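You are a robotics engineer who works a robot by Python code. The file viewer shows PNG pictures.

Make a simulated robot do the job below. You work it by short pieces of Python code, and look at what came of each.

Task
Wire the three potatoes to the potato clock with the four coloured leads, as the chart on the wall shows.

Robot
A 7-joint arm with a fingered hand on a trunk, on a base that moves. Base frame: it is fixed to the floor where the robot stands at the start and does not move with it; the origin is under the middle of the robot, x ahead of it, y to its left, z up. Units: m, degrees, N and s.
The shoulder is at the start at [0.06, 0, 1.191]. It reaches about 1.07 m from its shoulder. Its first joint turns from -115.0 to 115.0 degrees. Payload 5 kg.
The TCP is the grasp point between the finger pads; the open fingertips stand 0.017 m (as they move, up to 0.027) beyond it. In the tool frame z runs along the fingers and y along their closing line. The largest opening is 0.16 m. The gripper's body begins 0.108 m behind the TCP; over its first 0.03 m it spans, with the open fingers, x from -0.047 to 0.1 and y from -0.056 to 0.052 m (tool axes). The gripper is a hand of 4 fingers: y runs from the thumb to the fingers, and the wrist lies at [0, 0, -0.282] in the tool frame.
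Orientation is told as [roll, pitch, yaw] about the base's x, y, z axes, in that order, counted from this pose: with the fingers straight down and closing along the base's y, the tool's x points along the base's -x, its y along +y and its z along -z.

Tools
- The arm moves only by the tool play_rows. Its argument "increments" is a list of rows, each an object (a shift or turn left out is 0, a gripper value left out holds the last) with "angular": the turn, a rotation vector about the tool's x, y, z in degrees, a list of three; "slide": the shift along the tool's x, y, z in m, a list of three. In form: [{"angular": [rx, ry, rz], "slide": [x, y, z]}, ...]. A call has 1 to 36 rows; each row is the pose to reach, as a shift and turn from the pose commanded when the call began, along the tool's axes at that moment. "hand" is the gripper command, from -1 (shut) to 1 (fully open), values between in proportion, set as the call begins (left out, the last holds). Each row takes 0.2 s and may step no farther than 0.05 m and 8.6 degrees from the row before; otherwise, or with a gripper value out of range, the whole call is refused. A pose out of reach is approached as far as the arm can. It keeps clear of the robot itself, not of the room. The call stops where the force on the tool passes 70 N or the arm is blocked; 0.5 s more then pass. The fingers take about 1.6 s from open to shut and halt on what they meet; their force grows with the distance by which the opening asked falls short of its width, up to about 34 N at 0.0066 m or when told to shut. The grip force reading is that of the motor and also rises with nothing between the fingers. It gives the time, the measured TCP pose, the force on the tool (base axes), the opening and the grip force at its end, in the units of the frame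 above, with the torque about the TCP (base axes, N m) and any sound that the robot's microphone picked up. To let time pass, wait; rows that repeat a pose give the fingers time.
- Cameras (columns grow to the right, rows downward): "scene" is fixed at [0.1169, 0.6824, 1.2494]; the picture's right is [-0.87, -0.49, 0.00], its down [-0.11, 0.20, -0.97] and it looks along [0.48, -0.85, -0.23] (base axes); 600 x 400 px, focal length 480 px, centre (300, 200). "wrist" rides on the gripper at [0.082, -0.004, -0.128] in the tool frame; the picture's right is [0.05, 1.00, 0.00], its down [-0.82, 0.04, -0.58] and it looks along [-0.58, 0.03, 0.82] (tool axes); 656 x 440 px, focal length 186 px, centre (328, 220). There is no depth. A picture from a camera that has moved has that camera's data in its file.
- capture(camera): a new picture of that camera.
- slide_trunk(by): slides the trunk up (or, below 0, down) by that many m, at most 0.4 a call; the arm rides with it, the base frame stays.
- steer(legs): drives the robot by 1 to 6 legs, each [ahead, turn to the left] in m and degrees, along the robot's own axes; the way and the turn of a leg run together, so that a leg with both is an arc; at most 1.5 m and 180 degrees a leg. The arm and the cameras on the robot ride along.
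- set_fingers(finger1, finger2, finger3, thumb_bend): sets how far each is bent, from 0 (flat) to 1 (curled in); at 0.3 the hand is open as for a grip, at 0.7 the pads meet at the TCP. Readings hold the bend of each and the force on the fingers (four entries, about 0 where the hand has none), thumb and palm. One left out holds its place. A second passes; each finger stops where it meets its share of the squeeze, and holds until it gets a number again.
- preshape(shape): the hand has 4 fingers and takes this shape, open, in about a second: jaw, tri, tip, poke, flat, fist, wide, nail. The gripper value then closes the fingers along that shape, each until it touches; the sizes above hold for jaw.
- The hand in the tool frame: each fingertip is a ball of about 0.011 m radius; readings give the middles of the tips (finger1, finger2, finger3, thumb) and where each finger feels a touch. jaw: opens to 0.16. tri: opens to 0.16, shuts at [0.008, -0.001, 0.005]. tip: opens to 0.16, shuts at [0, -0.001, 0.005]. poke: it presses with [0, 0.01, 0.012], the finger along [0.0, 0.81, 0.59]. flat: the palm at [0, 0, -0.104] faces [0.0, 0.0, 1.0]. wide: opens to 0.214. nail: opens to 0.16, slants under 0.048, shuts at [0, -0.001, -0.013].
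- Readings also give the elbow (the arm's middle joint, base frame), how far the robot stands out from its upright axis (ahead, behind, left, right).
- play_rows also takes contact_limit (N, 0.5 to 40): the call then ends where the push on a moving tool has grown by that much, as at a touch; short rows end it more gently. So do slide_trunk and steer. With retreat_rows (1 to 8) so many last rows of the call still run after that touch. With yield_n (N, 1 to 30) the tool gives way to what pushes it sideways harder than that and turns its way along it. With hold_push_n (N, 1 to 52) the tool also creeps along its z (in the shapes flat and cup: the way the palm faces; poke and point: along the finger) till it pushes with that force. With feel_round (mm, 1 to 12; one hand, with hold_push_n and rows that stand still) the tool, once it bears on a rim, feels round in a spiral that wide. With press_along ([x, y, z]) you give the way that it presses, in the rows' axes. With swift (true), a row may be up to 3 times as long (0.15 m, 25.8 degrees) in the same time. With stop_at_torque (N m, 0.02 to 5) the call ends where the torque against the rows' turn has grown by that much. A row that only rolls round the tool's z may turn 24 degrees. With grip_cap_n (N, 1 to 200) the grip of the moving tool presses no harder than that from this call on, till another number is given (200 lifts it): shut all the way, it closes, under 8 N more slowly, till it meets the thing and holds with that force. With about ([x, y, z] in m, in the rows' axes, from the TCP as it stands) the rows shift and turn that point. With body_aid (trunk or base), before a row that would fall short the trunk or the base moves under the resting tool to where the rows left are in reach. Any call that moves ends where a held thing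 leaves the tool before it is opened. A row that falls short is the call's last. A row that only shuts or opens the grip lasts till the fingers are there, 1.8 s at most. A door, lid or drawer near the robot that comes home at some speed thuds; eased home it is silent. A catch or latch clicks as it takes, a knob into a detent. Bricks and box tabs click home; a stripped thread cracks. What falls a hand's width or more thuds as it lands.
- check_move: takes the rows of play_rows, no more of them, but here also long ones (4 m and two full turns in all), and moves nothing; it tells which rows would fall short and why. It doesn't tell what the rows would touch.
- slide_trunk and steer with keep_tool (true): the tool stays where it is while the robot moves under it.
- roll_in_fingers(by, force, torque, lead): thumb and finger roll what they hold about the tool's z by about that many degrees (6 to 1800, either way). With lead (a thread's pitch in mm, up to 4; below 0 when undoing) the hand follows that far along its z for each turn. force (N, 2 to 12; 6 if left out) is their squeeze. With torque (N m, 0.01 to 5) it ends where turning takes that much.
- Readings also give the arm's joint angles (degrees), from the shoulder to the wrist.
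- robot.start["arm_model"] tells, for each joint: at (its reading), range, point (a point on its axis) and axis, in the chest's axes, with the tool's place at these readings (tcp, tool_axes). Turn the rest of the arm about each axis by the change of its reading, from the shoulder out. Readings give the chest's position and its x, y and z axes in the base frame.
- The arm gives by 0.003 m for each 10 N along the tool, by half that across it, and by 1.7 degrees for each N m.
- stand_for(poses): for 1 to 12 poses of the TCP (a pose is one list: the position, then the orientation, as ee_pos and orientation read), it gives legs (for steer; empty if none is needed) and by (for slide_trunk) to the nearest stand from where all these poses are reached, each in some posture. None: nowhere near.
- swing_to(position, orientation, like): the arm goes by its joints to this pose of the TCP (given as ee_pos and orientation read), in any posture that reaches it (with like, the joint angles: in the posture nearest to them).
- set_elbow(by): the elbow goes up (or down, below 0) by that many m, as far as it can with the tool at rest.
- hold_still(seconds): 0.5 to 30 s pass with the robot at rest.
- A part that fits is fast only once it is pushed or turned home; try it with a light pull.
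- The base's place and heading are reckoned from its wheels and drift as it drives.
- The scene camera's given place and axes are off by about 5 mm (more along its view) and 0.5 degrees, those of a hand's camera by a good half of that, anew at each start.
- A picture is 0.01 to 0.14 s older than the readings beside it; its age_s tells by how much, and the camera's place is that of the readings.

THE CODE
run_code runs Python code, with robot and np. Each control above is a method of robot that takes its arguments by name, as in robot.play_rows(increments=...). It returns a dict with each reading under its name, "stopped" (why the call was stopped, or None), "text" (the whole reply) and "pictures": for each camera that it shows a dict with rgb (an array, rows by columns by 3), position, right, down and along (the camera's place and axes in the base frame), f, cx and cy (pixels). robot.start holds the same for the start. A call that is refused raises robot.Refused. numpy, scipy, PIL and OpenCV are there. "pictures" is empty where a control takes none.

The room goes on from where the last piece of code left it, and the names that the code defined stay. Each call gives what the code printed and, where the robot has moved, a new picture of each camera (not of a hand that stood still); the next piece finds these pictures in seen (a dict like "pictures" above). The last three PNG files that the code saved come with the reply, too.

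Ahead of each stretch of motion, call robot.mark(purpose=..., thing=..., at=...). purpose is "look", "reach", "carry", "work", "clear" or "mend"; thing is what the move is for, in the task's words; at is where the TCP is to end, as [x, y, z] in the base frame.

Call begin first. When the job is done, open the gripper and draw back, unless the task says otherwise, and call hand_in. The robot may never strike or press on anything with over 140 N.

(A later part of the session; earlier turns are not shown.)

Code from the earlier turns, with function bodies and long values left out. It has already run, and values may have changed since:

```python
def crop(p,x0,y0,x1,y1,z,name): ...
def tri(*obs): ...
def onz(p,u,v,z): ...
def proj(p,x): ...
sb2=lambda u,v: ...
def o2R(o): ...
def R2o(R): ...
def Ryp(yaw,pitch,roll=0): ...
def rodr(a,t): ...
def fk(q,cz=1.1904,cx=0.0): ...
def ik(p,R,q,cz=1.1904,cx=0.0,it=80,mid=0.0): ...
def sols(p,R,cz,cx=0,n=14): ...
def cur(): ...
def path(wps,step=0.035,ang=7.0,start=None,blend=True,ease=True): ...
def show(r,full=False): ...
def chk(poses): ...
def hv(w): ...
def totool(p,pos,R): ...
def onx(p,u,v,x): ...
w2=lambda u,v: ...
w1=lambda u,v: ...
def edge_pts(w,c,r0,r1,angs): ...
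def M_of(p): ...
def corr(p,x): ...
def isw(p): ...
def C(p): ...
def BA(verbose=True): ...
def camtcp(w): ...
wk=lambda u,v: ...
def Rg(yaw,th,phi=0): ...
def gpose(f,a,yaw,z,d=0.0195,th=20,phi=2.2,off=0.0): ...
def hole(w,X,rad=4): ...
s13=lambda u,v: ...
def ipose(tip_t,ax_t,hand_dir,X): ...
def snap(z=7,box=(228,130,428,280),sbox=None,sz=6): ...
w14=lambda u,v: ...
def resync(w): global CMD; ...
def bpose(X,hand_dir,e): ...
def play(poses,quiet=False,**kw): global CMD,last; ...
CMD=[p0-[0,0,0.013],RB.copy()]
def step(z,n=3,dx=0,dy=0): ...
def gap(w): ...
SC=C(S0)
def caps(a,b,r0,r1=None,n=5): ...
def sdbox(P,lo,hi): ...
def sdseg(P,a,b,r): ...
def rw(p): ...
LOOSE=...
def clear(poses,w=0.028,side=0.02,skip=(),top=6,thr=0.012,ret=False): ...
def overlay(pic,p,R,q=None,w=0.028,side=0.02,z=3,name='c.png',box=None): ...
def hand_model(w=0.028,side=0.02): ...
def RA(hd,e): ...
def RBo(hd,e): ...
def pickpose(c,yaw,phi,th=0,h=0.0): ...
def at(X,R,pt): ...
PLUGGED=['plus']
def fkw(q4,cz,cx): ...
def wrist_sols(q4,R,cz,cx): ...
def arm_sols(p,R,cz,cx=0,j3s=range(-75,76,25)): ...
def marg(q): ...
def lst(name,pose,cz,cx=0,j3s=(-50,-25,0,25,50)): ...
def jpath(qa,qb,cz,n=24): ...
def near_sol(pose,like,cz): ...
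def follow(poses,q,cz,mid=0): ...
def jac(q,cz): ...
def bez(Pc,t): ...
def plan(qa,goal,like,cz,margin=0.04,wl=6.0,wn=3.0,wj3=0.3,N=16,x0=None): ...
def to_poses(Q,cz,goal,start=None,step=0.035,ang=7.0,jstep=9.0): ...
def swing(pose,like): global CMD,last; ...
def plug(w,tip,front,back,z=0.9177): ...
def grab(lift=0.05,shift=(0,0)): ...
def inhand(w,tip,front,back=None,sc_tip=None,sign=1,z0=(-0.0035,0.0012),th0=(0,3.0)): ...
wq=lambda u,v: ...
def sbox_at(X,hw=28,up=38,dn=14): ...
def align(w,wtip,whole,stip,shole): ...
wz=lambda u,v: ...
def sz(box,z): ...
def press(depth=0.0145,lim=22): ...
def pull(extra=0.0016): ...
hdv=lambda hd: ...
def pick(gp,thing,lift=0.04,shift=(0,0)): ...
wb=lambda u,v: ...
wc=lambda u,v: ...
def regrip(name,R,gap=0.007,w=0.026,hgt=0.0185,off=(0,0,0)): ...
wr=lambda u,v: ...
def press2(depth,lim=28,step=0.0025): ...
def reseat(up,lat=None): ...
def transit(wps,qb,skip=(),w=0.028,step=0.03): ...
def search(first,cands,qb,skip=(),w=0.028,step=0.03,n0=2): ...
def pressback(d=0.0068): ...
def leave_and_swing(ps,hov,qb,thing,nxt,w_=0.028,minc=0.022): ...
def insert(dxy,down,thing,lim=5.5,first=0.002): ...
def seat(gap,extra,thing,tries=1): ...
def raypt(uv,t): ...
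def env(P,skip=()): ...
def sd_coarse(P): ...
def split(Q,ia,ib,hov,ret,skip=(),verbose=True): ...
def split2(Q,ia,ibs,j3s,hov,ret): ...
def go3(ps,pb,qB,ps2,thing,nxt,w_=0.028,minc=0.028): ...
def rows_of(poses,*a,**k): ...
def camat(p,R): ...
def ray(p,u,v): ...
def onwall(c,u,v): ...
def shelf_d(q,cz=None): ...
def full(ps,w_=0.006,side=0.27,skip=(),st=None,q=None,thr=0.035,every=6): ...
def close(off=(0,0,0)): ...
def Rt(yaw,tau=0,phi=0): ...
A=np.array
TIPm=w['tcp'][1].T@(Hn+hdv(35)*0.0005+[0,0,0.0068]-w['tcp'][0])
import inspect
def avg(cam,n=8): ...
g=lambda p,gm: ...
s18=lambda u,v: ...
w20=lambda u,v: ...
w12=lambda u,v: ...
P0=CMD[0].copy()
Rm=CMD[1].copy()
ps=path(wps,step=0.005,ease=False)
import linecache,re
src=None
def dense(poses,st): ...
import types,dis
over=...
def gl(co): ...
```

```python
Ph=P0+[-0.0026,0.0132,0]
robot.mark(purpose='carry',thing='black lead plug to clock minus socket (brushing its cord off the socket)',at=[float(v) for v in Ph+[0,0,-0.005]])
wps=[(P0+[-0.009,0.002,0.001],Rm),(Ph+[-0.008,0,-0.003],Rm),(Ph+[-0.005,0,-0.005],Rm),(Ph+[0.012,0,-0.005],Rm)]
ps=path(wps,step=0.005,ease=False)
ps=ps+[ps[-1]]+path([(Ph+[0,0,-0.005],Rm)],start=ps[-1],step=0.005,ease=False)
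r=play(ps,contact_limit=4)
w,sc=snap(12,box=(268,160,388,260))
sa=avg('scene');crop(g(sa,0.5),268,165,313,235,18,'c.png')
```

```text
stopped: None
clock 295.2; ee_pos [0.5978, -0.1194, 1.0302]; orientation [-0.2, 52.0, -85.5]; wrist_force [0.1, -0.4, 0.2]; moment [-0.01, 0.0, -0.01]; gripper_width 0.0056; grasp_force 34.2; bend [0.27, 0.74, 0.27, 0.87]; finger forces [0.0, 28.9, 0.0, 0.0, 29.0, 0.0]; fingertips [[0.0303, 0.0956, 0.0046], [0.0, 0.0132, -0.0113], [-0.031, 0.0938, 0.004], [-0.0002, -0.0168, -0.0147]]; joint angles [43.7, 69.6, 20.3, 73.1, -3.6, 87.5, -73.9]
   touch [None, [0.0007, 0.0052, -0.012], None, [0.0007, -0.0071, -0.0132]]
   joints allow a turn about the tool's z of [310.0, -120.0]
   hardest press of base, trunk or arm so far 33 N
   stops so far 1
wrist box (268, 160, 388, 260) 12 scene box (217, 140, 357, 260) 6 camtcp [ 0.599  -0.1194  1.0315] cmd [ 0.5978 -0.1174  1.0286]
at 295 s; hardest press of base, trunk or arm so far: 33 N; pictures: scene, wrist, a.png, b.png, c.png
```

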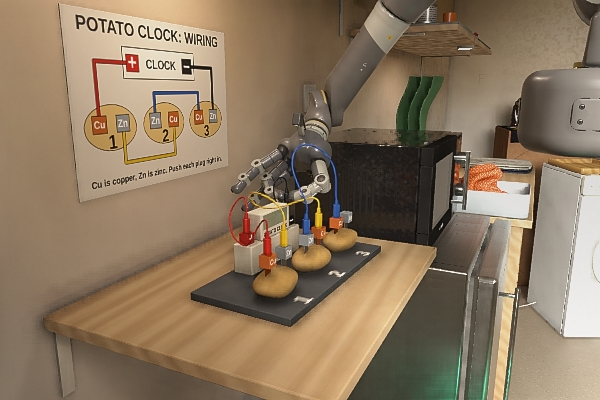

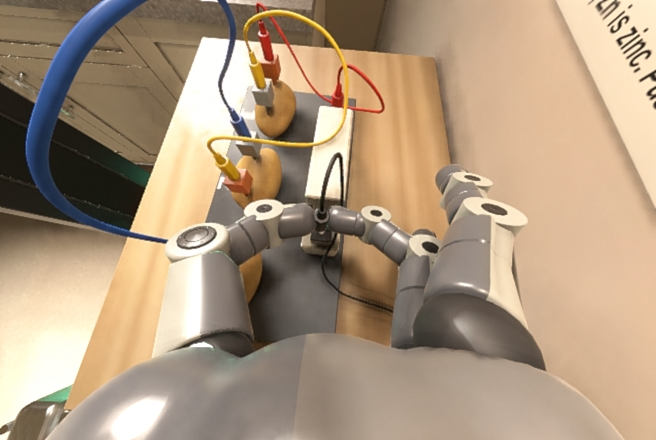

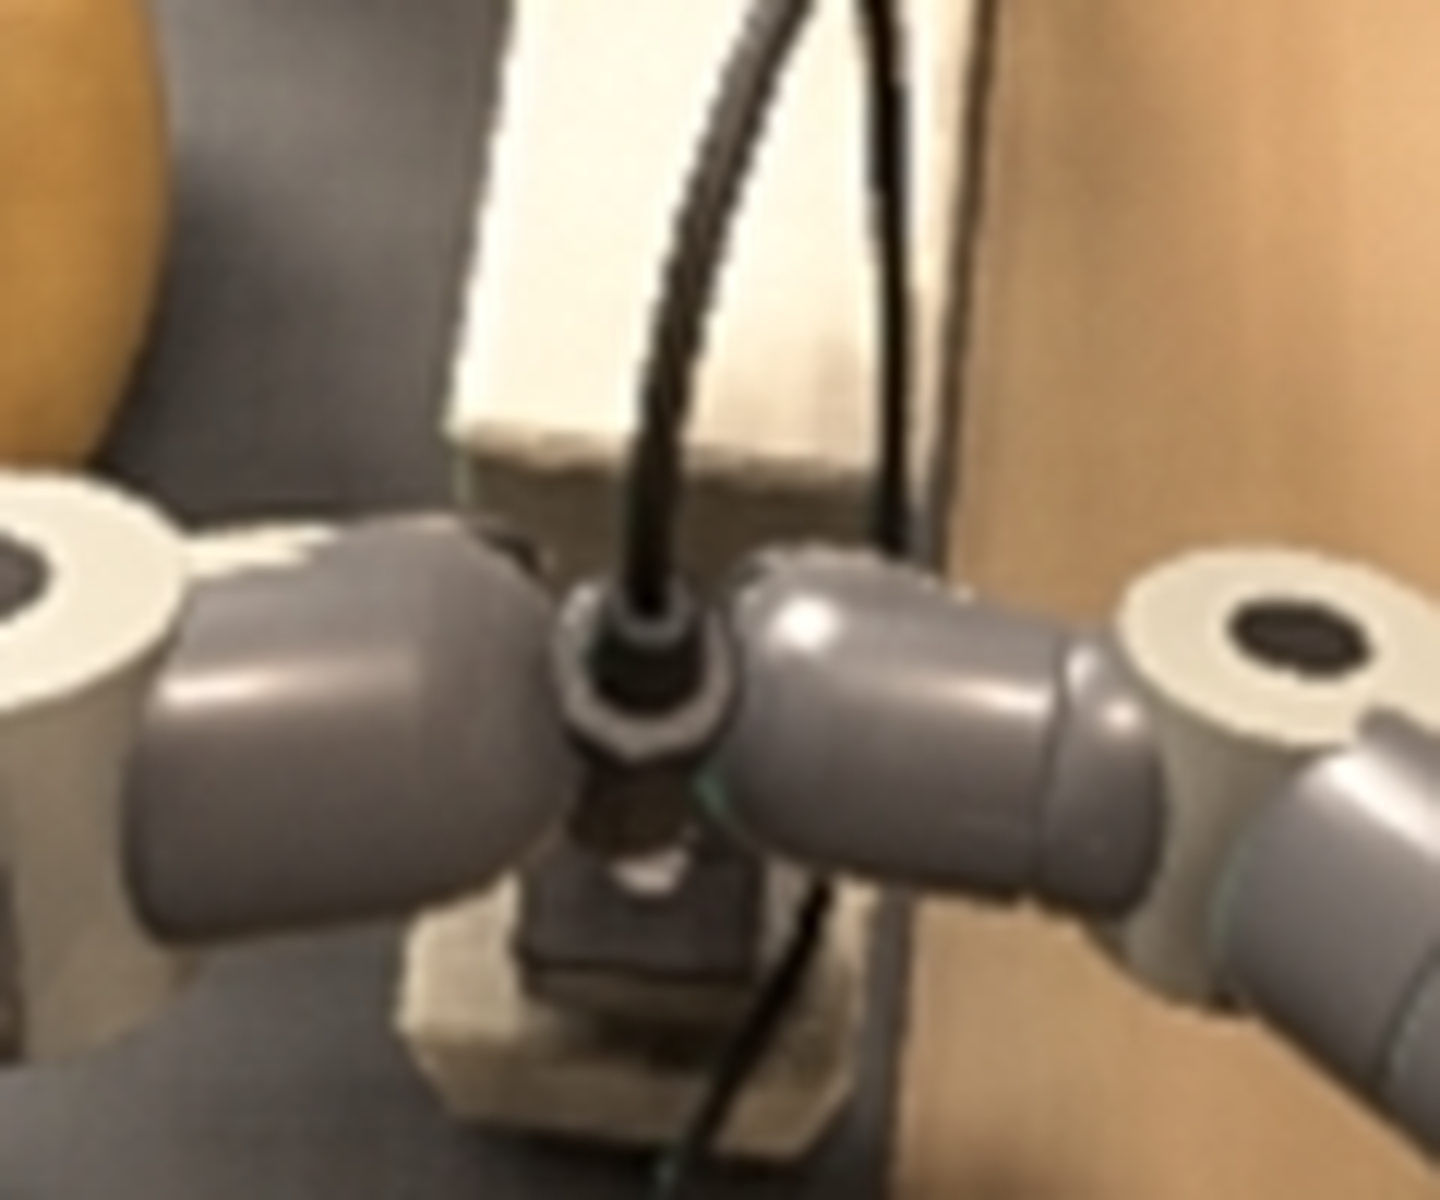

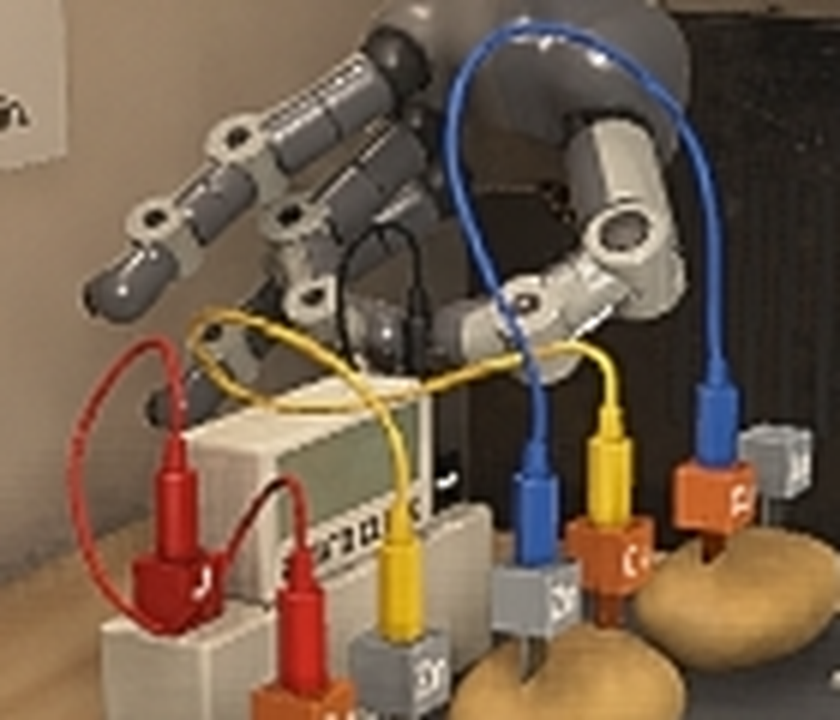

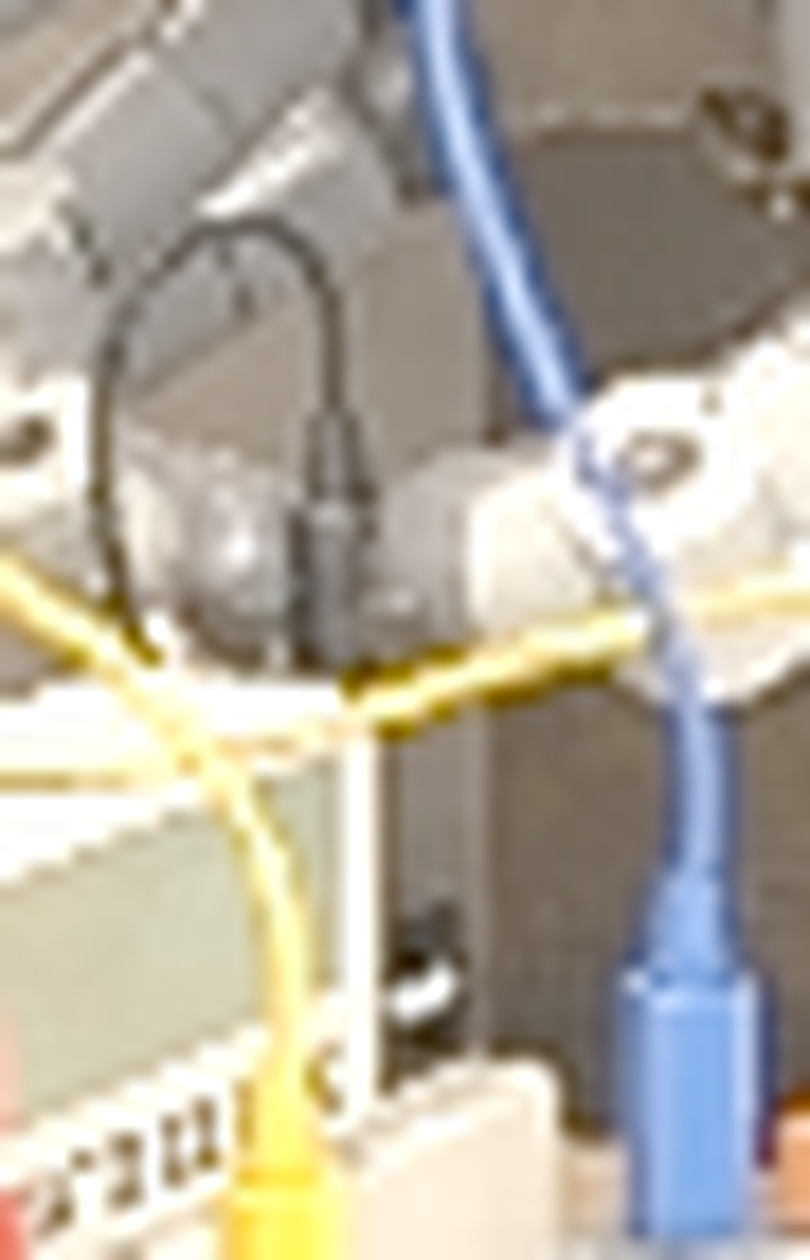

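```python
cw=C(w);wa=avg('wrist');crop(g(wa,0.6),303,205,343,250,24,'a.png')
w24=lambda u,v:(303+u/24,205+v/24)
tip=w['tcp'][0]+w['tcp'][1]@TIPm
print('tip',tip,((proj(cw,tip)-[303,205])*24).round(),'under tip',((proj(cw,tip*[1,1,0]+[0,0,1])-[303,205])*24).round())
for nm_,uv,z_ in [('near L',w12(518,960),1.0),('near R',w12(752,980),1.0),('rim near',w12(650,893),1.0),('disp L',w12(450,428),1.029),('ring',w20(475,520),tip[2]+0.0385)]:
    print(nm_,onz(cw,*uv,z_).round(4))
print(tri((cw,*w20(475,520)),(SC,*s18(330,510))))
```

```text
tip [ 0.5974 -0.1305  1.0069] [414. 614.] under tip [414. 654.]
near L [ 0.5899 -0.139   1.    ]
near R [ 0.6083 -0.1384  1.    ]
rim near [ 0.5995 -0.1324  1.    ]
disp L [ 0.5821 -0.1075  1.029 ]
ring [ 0.5982 -0.1289  1.0454]
(array([ 0.5986, -0.1283,  1.0441]), [0.0004, 0.0004])
at 295 s; hardest press of base, trunk or arm so far: 33 N; pictures: a.png
```

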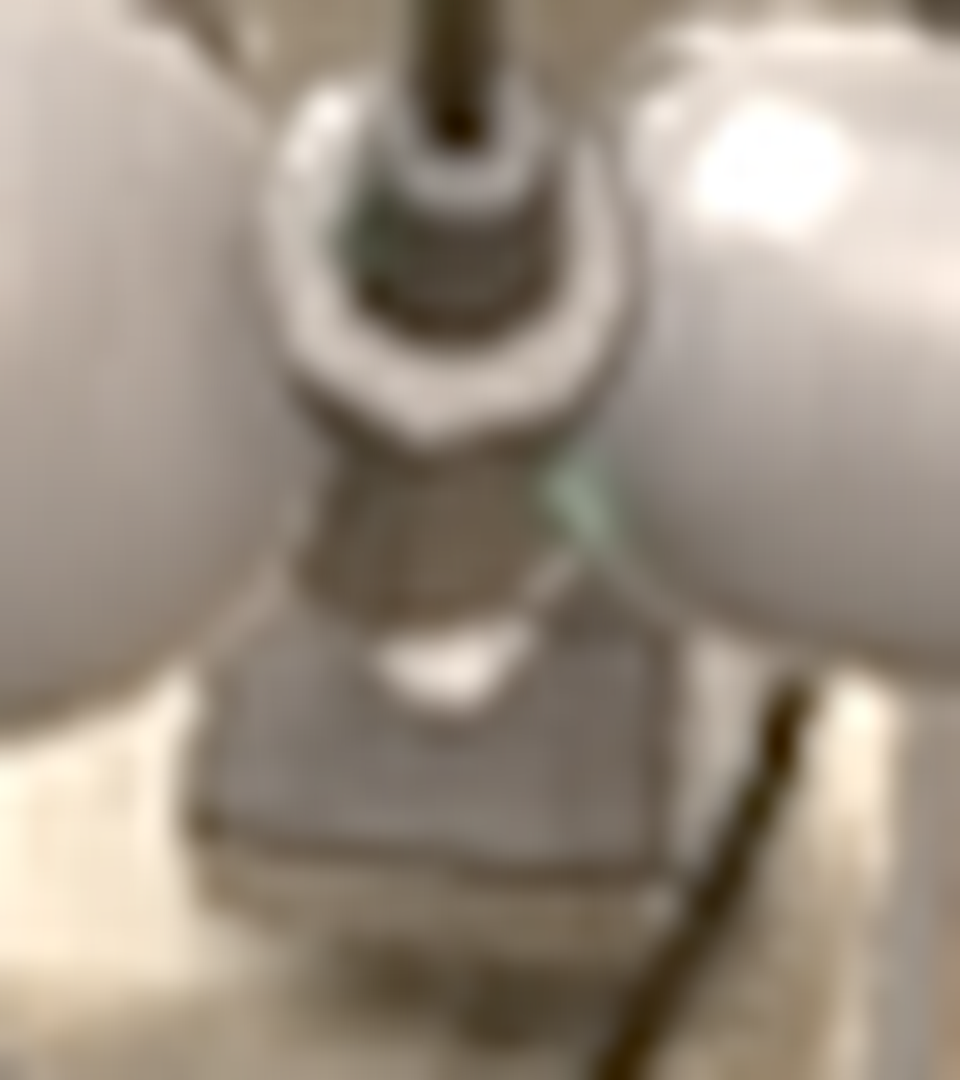

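```python
bb=onz(cw,*w24(410,632),tip[2]+0.0143);print('body bottom near edge',bb,'-> centre',bb+[0,0.006,0])
r=insert((0.0016,0.0013),0.0145,'black lead plug into clock minus socket',lim=5.5,first=0.002)
w,sc=snap(12,box=(268,160,388,260))
```

```text
body bottom near edge [ 0.5978 -0.1346  1.0212] -> centre [ 0.5978 -0.1286  1.0212]
stopped: None
clock 297.0; ee_pos [0.6002, -0.1182, 1.017]; orientation [-0.5, 52.0, -85.6]; wrist_force [-1.6, -1.9, 3.2]; moment [-0.02, -0.02, -0.04]; gripper_width 0.0056; grasp_force 34.0; bend [0.27, 0.74, 0.27, 0.87]; finger forces [0.0, 31.5, 0.0, 0.0, 32.9, 0.0]; fingertips [[0.0303, 0.0956, 0.0046], [0.0, 0.0132, -0.0113], [-0.031, 0.0938, 0.004], [-0.0002, -0.0168, -0.0147]]; joint angles [43.2, 71.4, 20.2, 71.7, -3.6, 87.2, -73.9]
   touch [None, [0.0015, 0.0049, -0.0117], None, [0.0, -0.0083, -0.0126]]
   joints allow a turn about the tool's z of [310.0, -120.0]
   hardest press of base, trunk or arm so far 33 N
   stops so far 1
wrist box (268, 160, 388, 260) 12 scene box (216, 147, 356, 267) 6 camtcp [ 0.6005 -0.1186  1.0172] cmd [ 0.5994 -0.1161  1.0141]
at 297 s; hardest press of base, trunk or arm so far: 33 N; pictures: scene, wrist, a.png, b.png
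```

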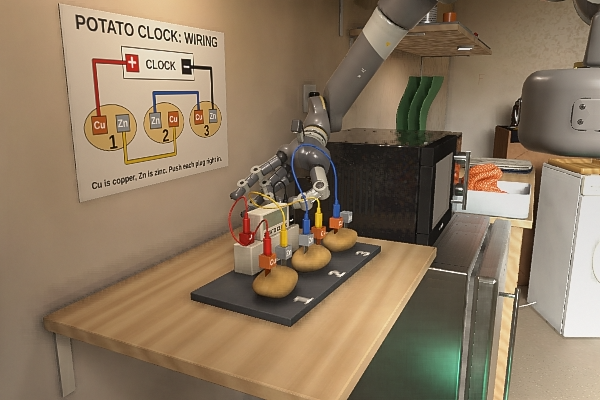

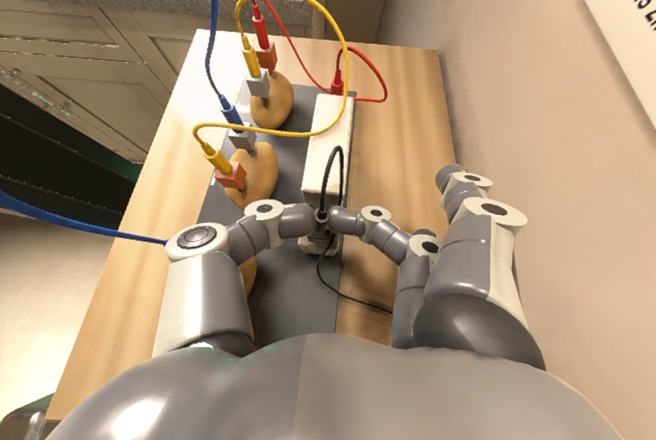

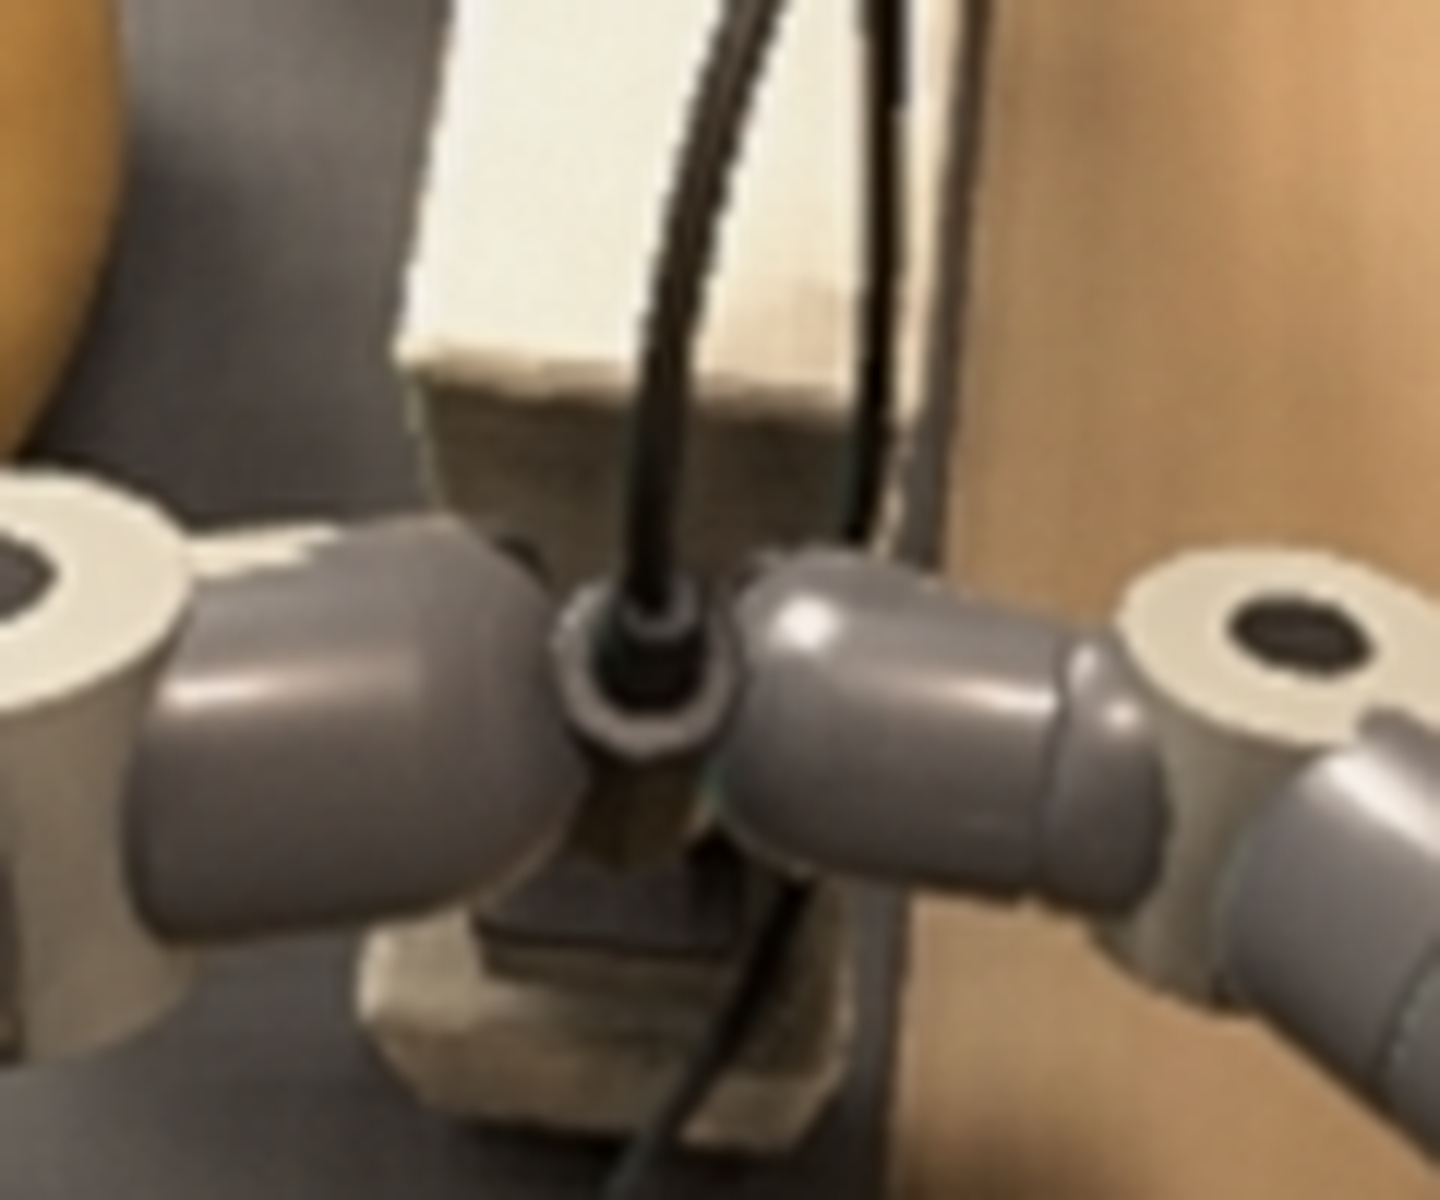

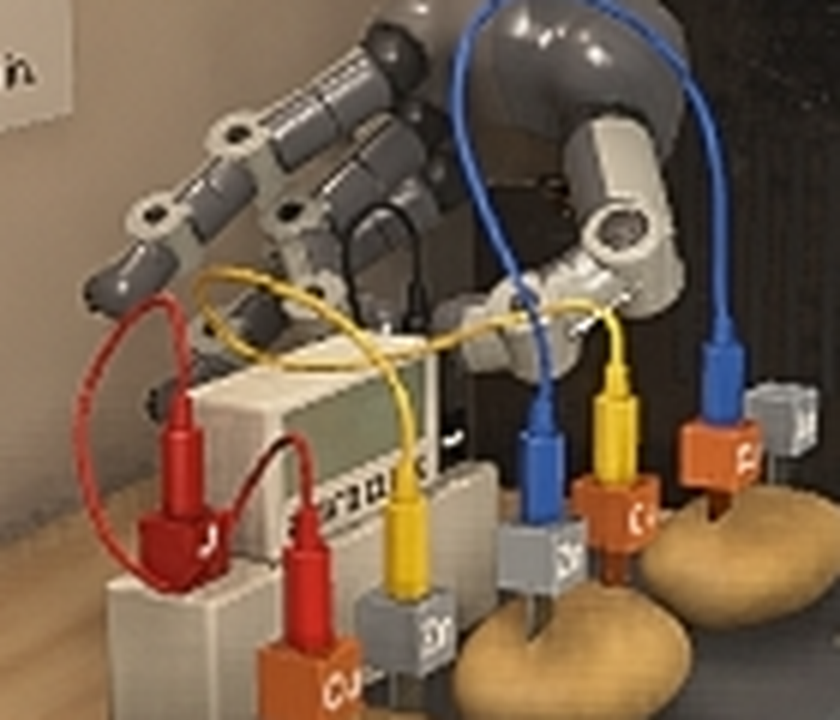

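```python
r=play([(CMD[0]+[-0.0005,-0.0005,-0.001],Rm)],quiet=True);print(r['wrist_force'])
res=seat(0.0053,0.002,'black lead plug in clock minus socket');print(res)
w,sc=snap(12,box=(268,160,388,260))
```

```text
[-0.6, -0.5, 5.3]
press None [-4.1, -1.7, 17.8] snap [0.5992, -0.1178, 1.0106] 0.0062 [None, [-0.0004, 0.0055, -0.0121], None, [0.0001, -0.008, -0.0125]]
pull None [-2.11, -2.02, -0.67] [-2.1, -1.7, -0.4] None [0.5994, -0.1191, 1.0106]
lift stopped in row 2: the force on the tool changed by as much as was asked; the commanded pose now lies on the row's line, as far along as the tool got [0.7, -2.0, -0.5] None [0.5993, -0.1185, 1.0113]
caught
wrist box (268, 160, 388, 260) 12 scene box (216, 150, 356, 270) 6 camtcp [ 0.6003 -0.1179  1.0116] cmd [ 0.5993 -0.1185  1.0113]
at 301 s; hardest press of base, trunk or arm so far: 33 N; pictures: scene, wrist, a.png, b.png
```

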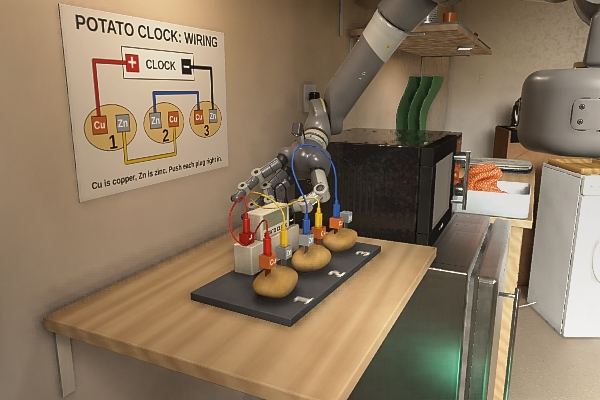

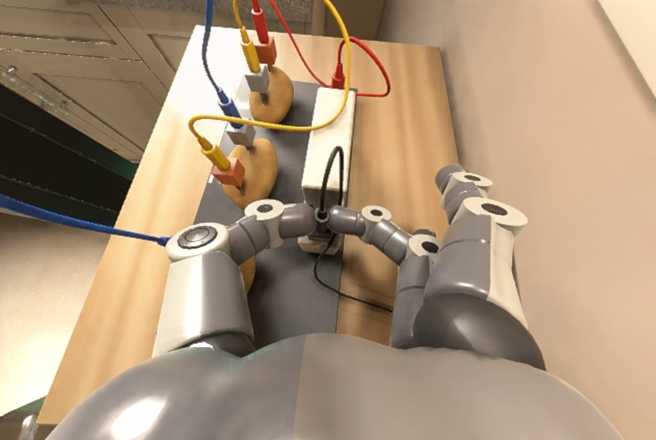

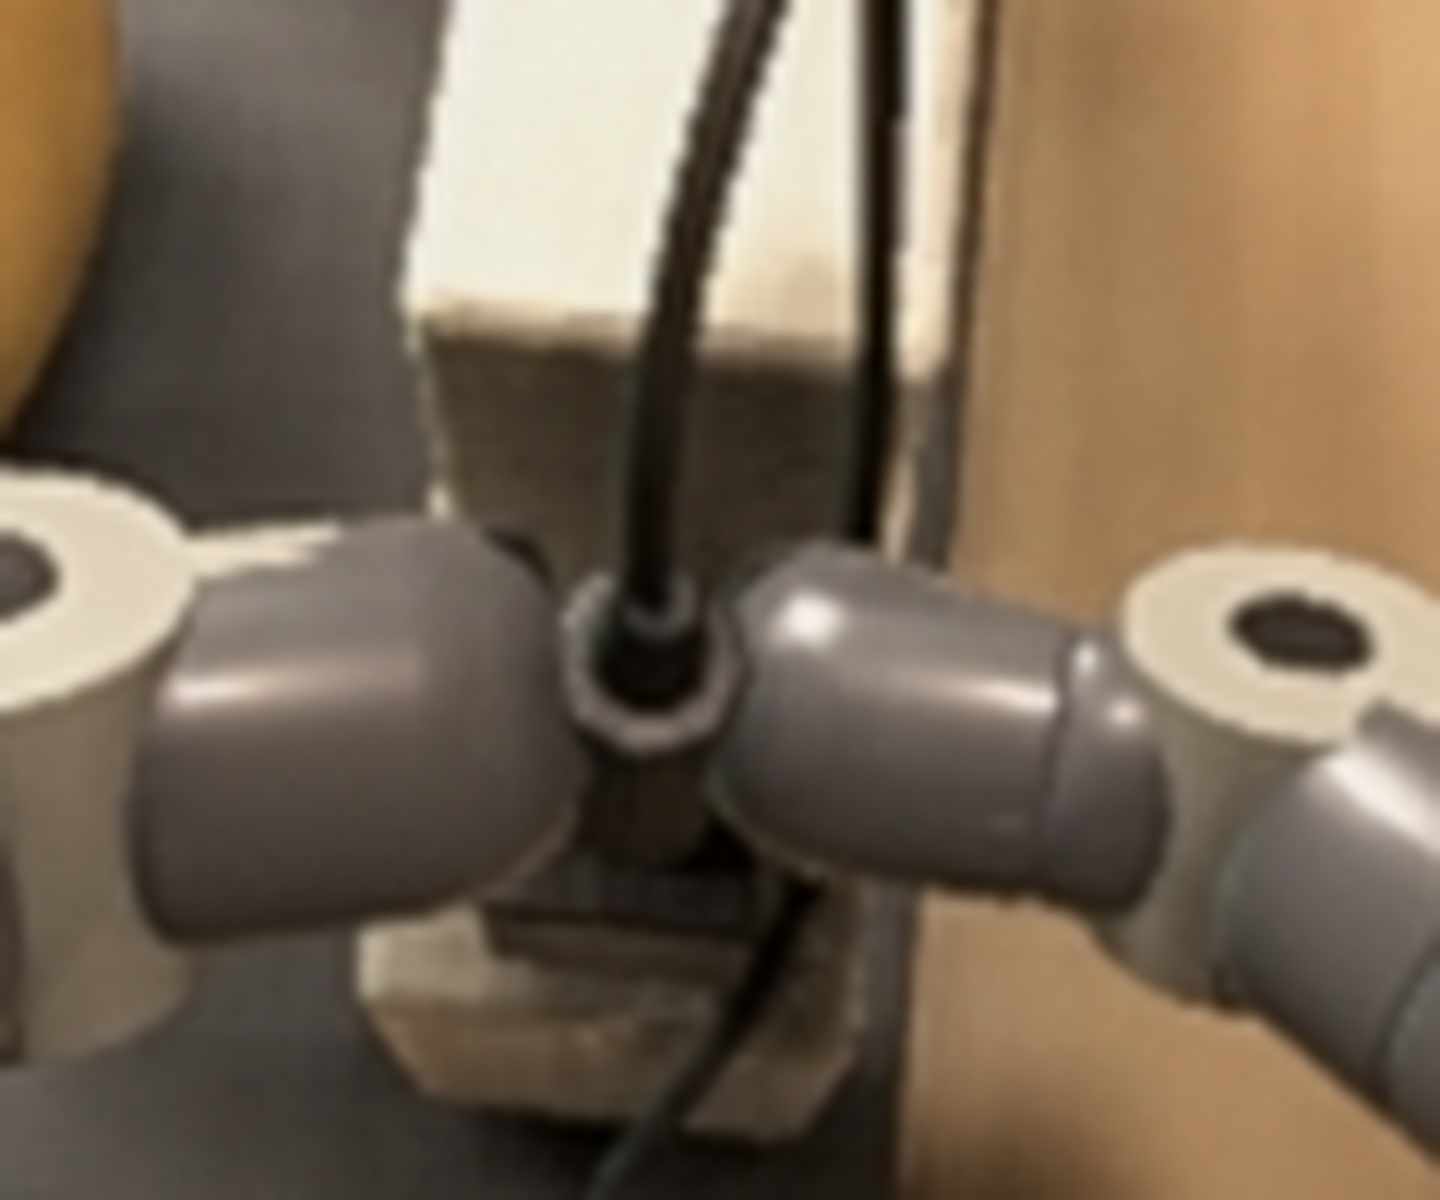

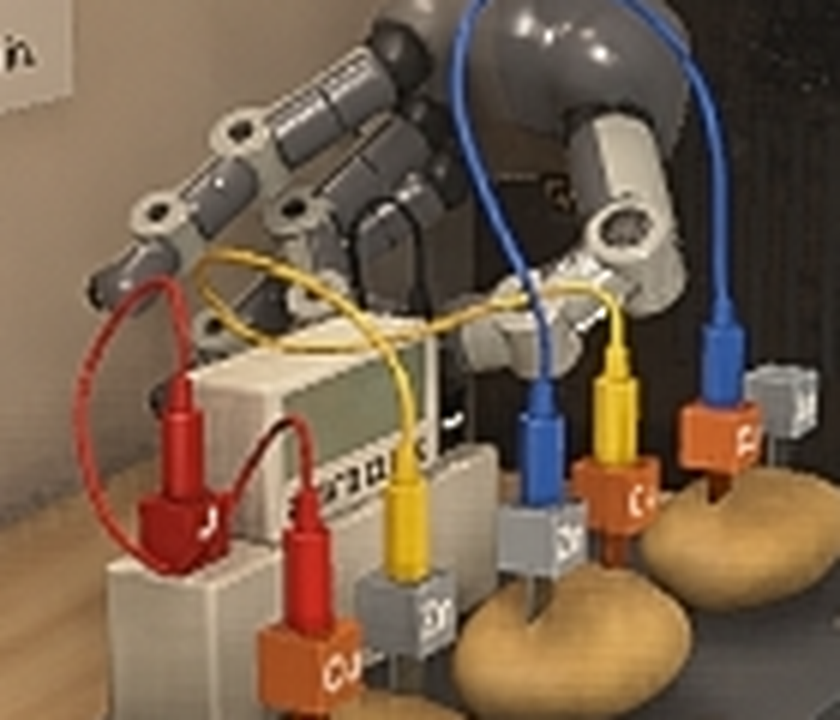

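```python
robot.mark(purpose='work',thing='black lead plug in clock minus socket (light pull)',at=[float(v) for v in CMD[0]+[0,0,0.002]])
r=pull(0.0024)
print(camtcp(robot.capture(camera='wrist')['pictures']['wrist'])[0])
```

```text
pull None [-1.31, -2.26, -3.1] [-0.3, -2.8, -2.9] None [0.5996, -0.1185, 1.0115]
[ 0.6005 -0.1179  1.0119]
at 302 s; hardest press of base, trunk or arm so far: 33 N; pictures: scene, wrist
```

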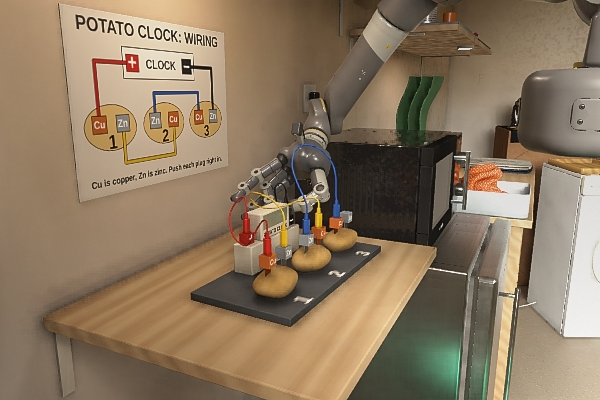

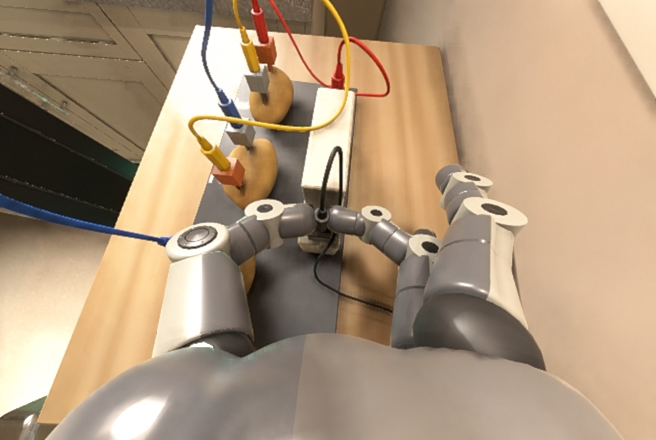

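```python
tp=CMD[0]+[-0.0002,-0.0005,0.0018]
r=play([(tp,Rm)]*4,quiet=True);print(r['stopped'],r.get('mean force'),r['wrist_force'],r.get('heard'),r['ee_pos'])
print(camtcp(robot.capture(camera='wrist')['pictures']['wrist'])[0])
```

```text
None [-0.78, -2.04, -8.42] [-1.6, -1.5, -8.8] None [0.5993, -0.1194, 1.0123]
[ 0.6003 -0.1203  1.0118]
at 303 s; hardest press of base, trunk or arm so far: 33 N; pictures: scene, wrist
```

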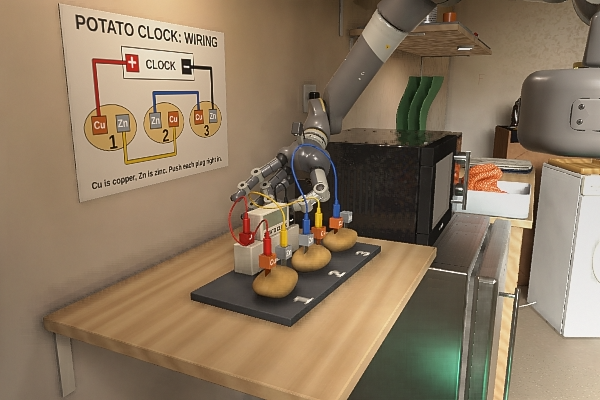

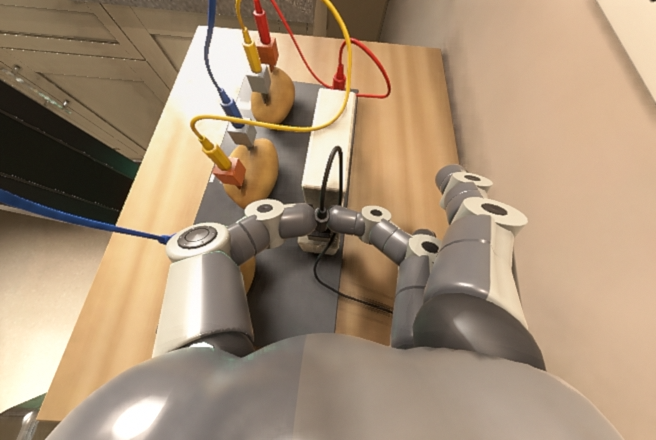

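```python
robot.mark(purpose='work',thing='black lead plug in clock minus socket',at=[float(v) for v in CMD[0]-[0,0,0.002]])
r=pressback(0.008);print(r['ee_pos'])
w,sc=snap(8,box=(290,220,450,340))
cw=C(w)
for X in [(0.745,-0.221,0.9175),(0.734,-0.218,0.9175),(0.708,-0.210,0.9175),(0.697,-0.207,0.9175)]: print(X,((proj(cw,X)-[290,220])*8).round(),proj(SC,X).round())
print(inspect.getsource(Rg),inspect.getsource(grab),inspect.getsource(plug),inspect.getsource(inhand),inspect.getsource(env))
print(LOOSE,PLUGGED)
```

```text
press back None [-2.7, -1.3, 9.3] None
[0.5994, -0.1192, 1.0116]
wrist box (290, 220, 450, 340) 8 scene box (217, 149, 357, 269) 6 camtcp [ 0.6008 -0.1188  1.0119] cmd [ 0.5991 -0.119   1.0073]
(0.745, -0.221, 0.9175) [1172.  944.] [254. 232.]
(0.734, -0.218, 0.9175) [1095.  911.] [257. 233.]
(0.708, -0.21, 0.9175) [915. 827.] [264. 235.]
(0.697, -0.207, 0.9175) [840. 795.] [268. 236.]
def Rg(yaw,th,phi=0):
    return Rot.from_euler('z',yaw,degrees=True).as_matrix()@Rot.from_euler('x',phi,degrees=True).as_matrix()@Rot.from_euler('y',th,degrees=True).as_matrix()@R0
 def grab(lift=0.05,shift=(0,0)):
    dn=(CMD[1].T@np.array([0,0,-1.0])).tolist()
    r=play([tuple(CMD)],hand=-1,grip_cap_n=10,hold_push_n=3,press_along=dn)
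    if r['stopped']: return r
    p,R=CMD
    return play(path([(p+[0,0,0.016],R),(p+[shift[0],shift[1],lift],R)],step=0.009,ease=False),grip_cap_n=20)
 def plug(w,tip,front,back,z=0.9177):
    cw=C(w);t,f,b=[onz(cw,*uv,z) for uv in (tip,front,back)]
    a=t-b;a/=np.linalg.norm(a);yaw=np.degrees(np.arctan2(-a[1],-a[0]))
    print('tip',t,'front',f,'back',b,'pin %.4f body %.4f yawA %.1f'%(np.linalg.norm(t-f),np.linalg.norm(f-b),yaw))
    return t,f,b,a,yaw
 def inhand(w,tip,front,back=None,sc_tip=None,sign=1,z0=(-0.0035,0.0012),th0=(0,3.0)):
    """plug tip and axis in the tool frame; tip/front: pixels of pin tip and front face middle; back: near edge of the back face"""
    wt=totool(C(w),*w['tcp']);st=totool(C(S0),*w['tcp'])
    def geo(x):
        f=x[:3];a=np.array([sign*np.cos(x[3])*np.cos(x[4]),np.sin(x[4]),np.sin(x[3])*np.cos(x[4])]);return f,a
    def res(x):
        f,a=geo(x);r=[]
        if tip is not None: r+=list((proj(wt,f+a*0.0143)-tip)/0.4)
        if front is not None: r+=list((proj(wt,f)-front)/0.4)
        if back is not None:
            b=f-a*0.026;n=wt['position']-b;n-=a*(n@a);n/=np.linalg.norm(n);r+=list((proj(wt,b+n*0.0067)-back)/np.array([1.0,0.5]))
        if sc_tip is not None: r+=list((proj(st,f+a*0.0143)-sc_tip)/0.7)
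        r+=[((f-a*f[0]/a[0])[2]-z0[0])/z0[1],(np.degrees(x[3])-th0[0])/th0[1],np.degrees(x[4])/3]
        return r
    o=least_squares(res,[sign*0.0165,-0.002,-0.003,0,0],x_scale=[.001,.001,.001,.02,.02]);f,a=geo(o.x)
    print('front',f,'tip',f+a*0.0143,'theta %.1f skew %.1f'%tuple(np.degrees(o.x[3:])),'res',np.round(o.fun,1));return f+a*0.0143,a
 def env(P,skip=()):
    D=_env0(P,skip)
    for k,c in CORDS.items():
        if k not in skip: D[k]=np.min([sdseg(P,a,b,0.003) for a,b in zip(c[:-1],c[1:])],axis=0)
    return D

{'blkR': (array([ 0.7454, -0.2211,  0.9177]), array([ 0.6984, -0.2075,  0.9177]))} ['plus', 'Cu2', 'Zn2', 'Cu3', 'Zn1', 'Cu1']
at 304 s; hardest press of base, trunk or arm so far: 33 N; pictures: scene, wrist, a.png, b.png
```

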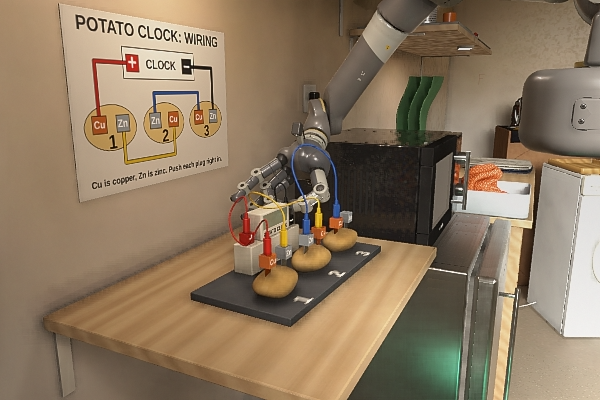

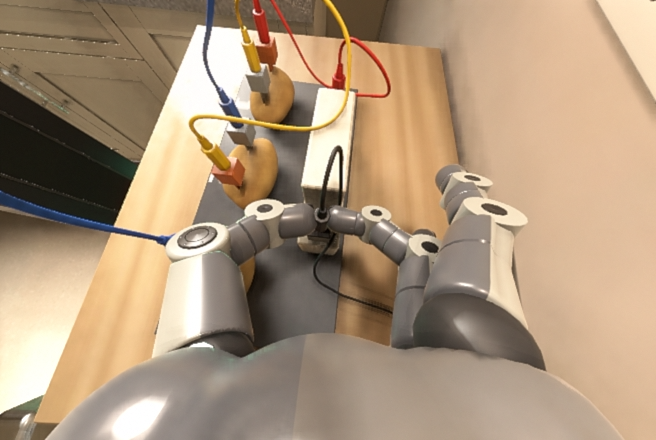

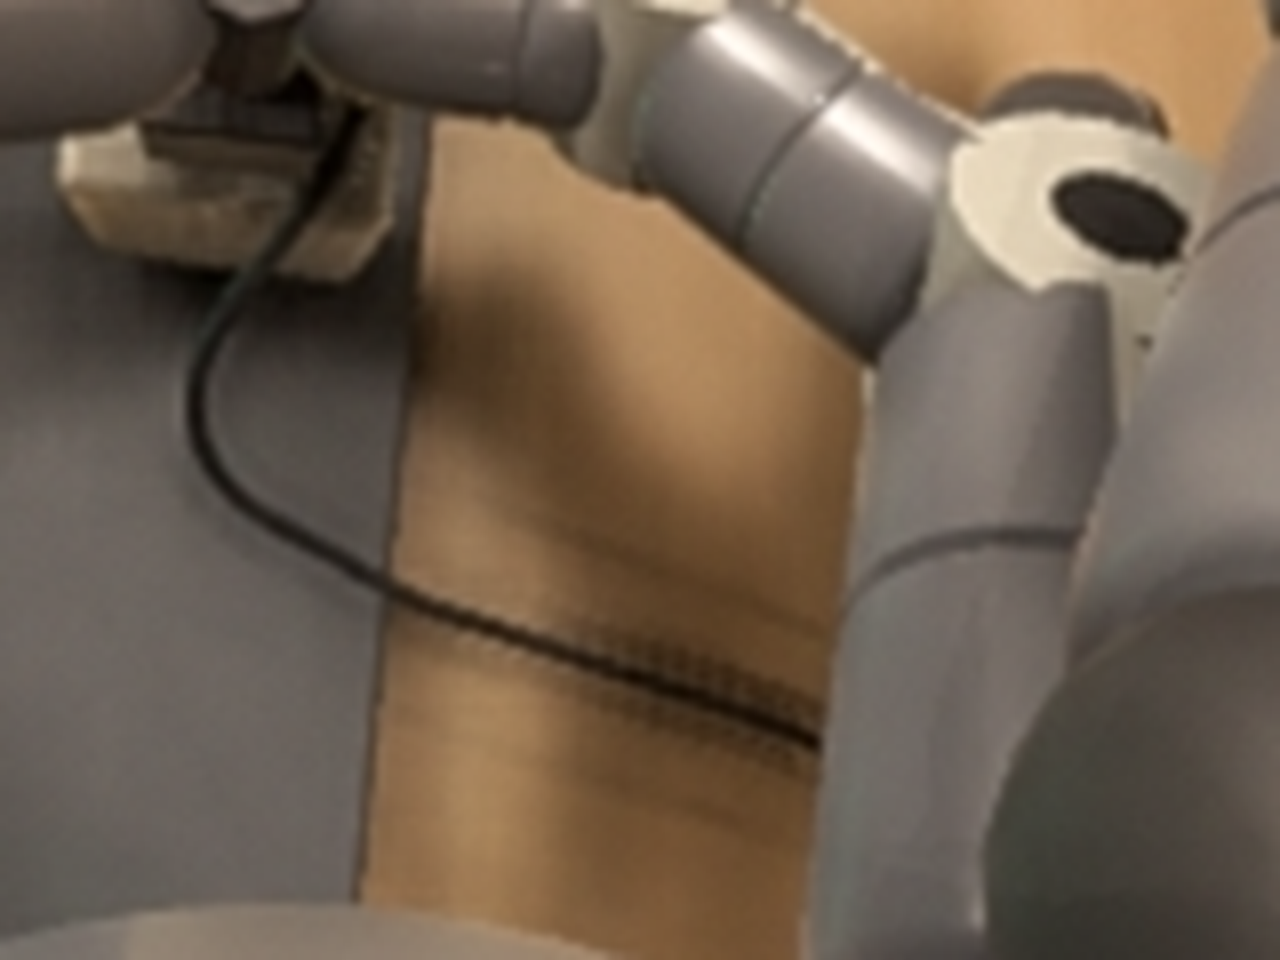

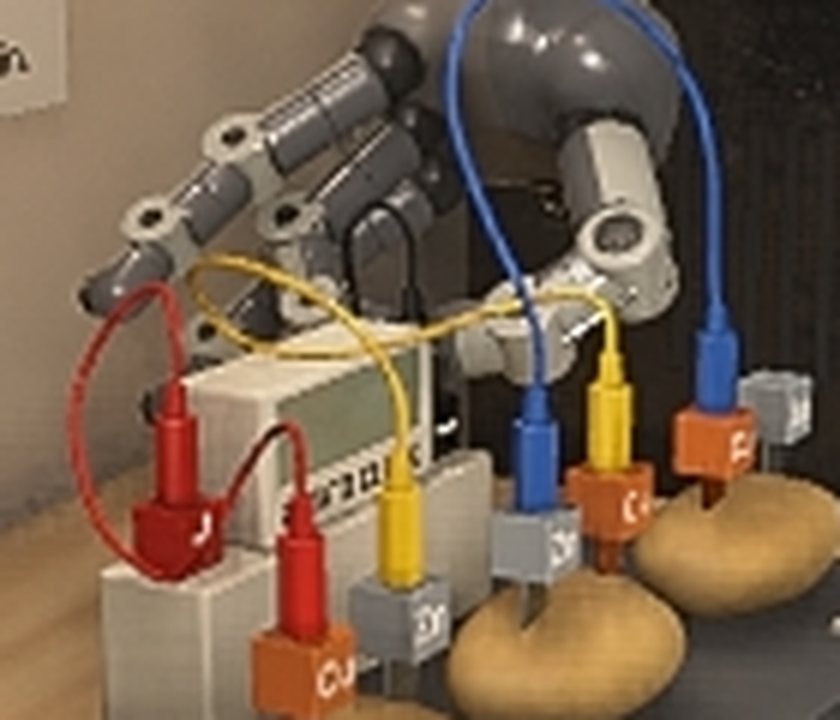

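```python
PLUGGED.append('minus')
p0=CMD[0]+[0,0,0.003]
meas=np.array([0.6000,-0.1190,1.0116]);offs=meas-p0;print('offs',offs)
gp=pickpose(np.array([0.718,-0.208]),-12,3);hov=(gp[0]+[0,0,0.045],gp[1])
wps=[(p0+0.028*hdv(275)+[0,0,0.012],Rm),(A([0.635,-0.185,1.04]),Rg(-70,38)),(A([0.70,-0.208,1.01]),Rg(-28,8,2)),hov]
ps=[(p0,Rm)]*2+path(wps,step=0.03,ang=7.5,start=(p0,Rm))
for w_ in (0.020,0.028):
    clear([(p+offs,R) for p,R in ps[:5]],w=w_,side=0.27,skip=('pminus',),thr=0.02,top=8)
full(ps[4:],0.028,st=ps[3])
chk(ps)
```

```text
offs [0.0009 0.     0.0013]
f2tip/clock 8mm@0  thumbtip/cminus 10mm@0  thumbtip/clock 10mm@0  f2tip/cminus 12mm@0  thumb/pCu3 13mm@0  thumb/blue 13mm@0
f2tip/clock 9mm@0  thumb/blue 11mm@0  thumb/pCu3 11mm@0  thumbtip/clock 12mm@0  thumbtip/cminus 12mm@0  f2tip/cminus 14mm@0
wrist/wall 25mm@7  f3/wall 29mm@9  f1/table 34mm@11  f3/table 34mm@11
12 rows; ok True shelf mm [159, 147, 136, 128, 122, 117, 113, 108, 103, 99, 95, 91, 89, 88, 93, 101, 110] min 88
   [42,72,19,63,-11,95,-77] [37,72,16,55,-20,100,-81] [33,72,16,52,-25,98,-86] [31,71,16,53,-28,92,-90] [29,70,16,55,-31,84,-93] [28,68,16,59,-33,75,-95] [28,69,18,62,-34,64,-99] [29,70,19,64,-35,57,-102]
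every row is in reach
fingertips at the last pose, as now bent (base frame): [[0.709, -0.106, 0.956], [0.722, -0.194, 0.968], [0.768, -0.119, 0.956], [0.716, -0.222, 0.969]]
at 304 s; hardest press of base, trunk or arm so far: 33 N; pictures: scene, wrist
```

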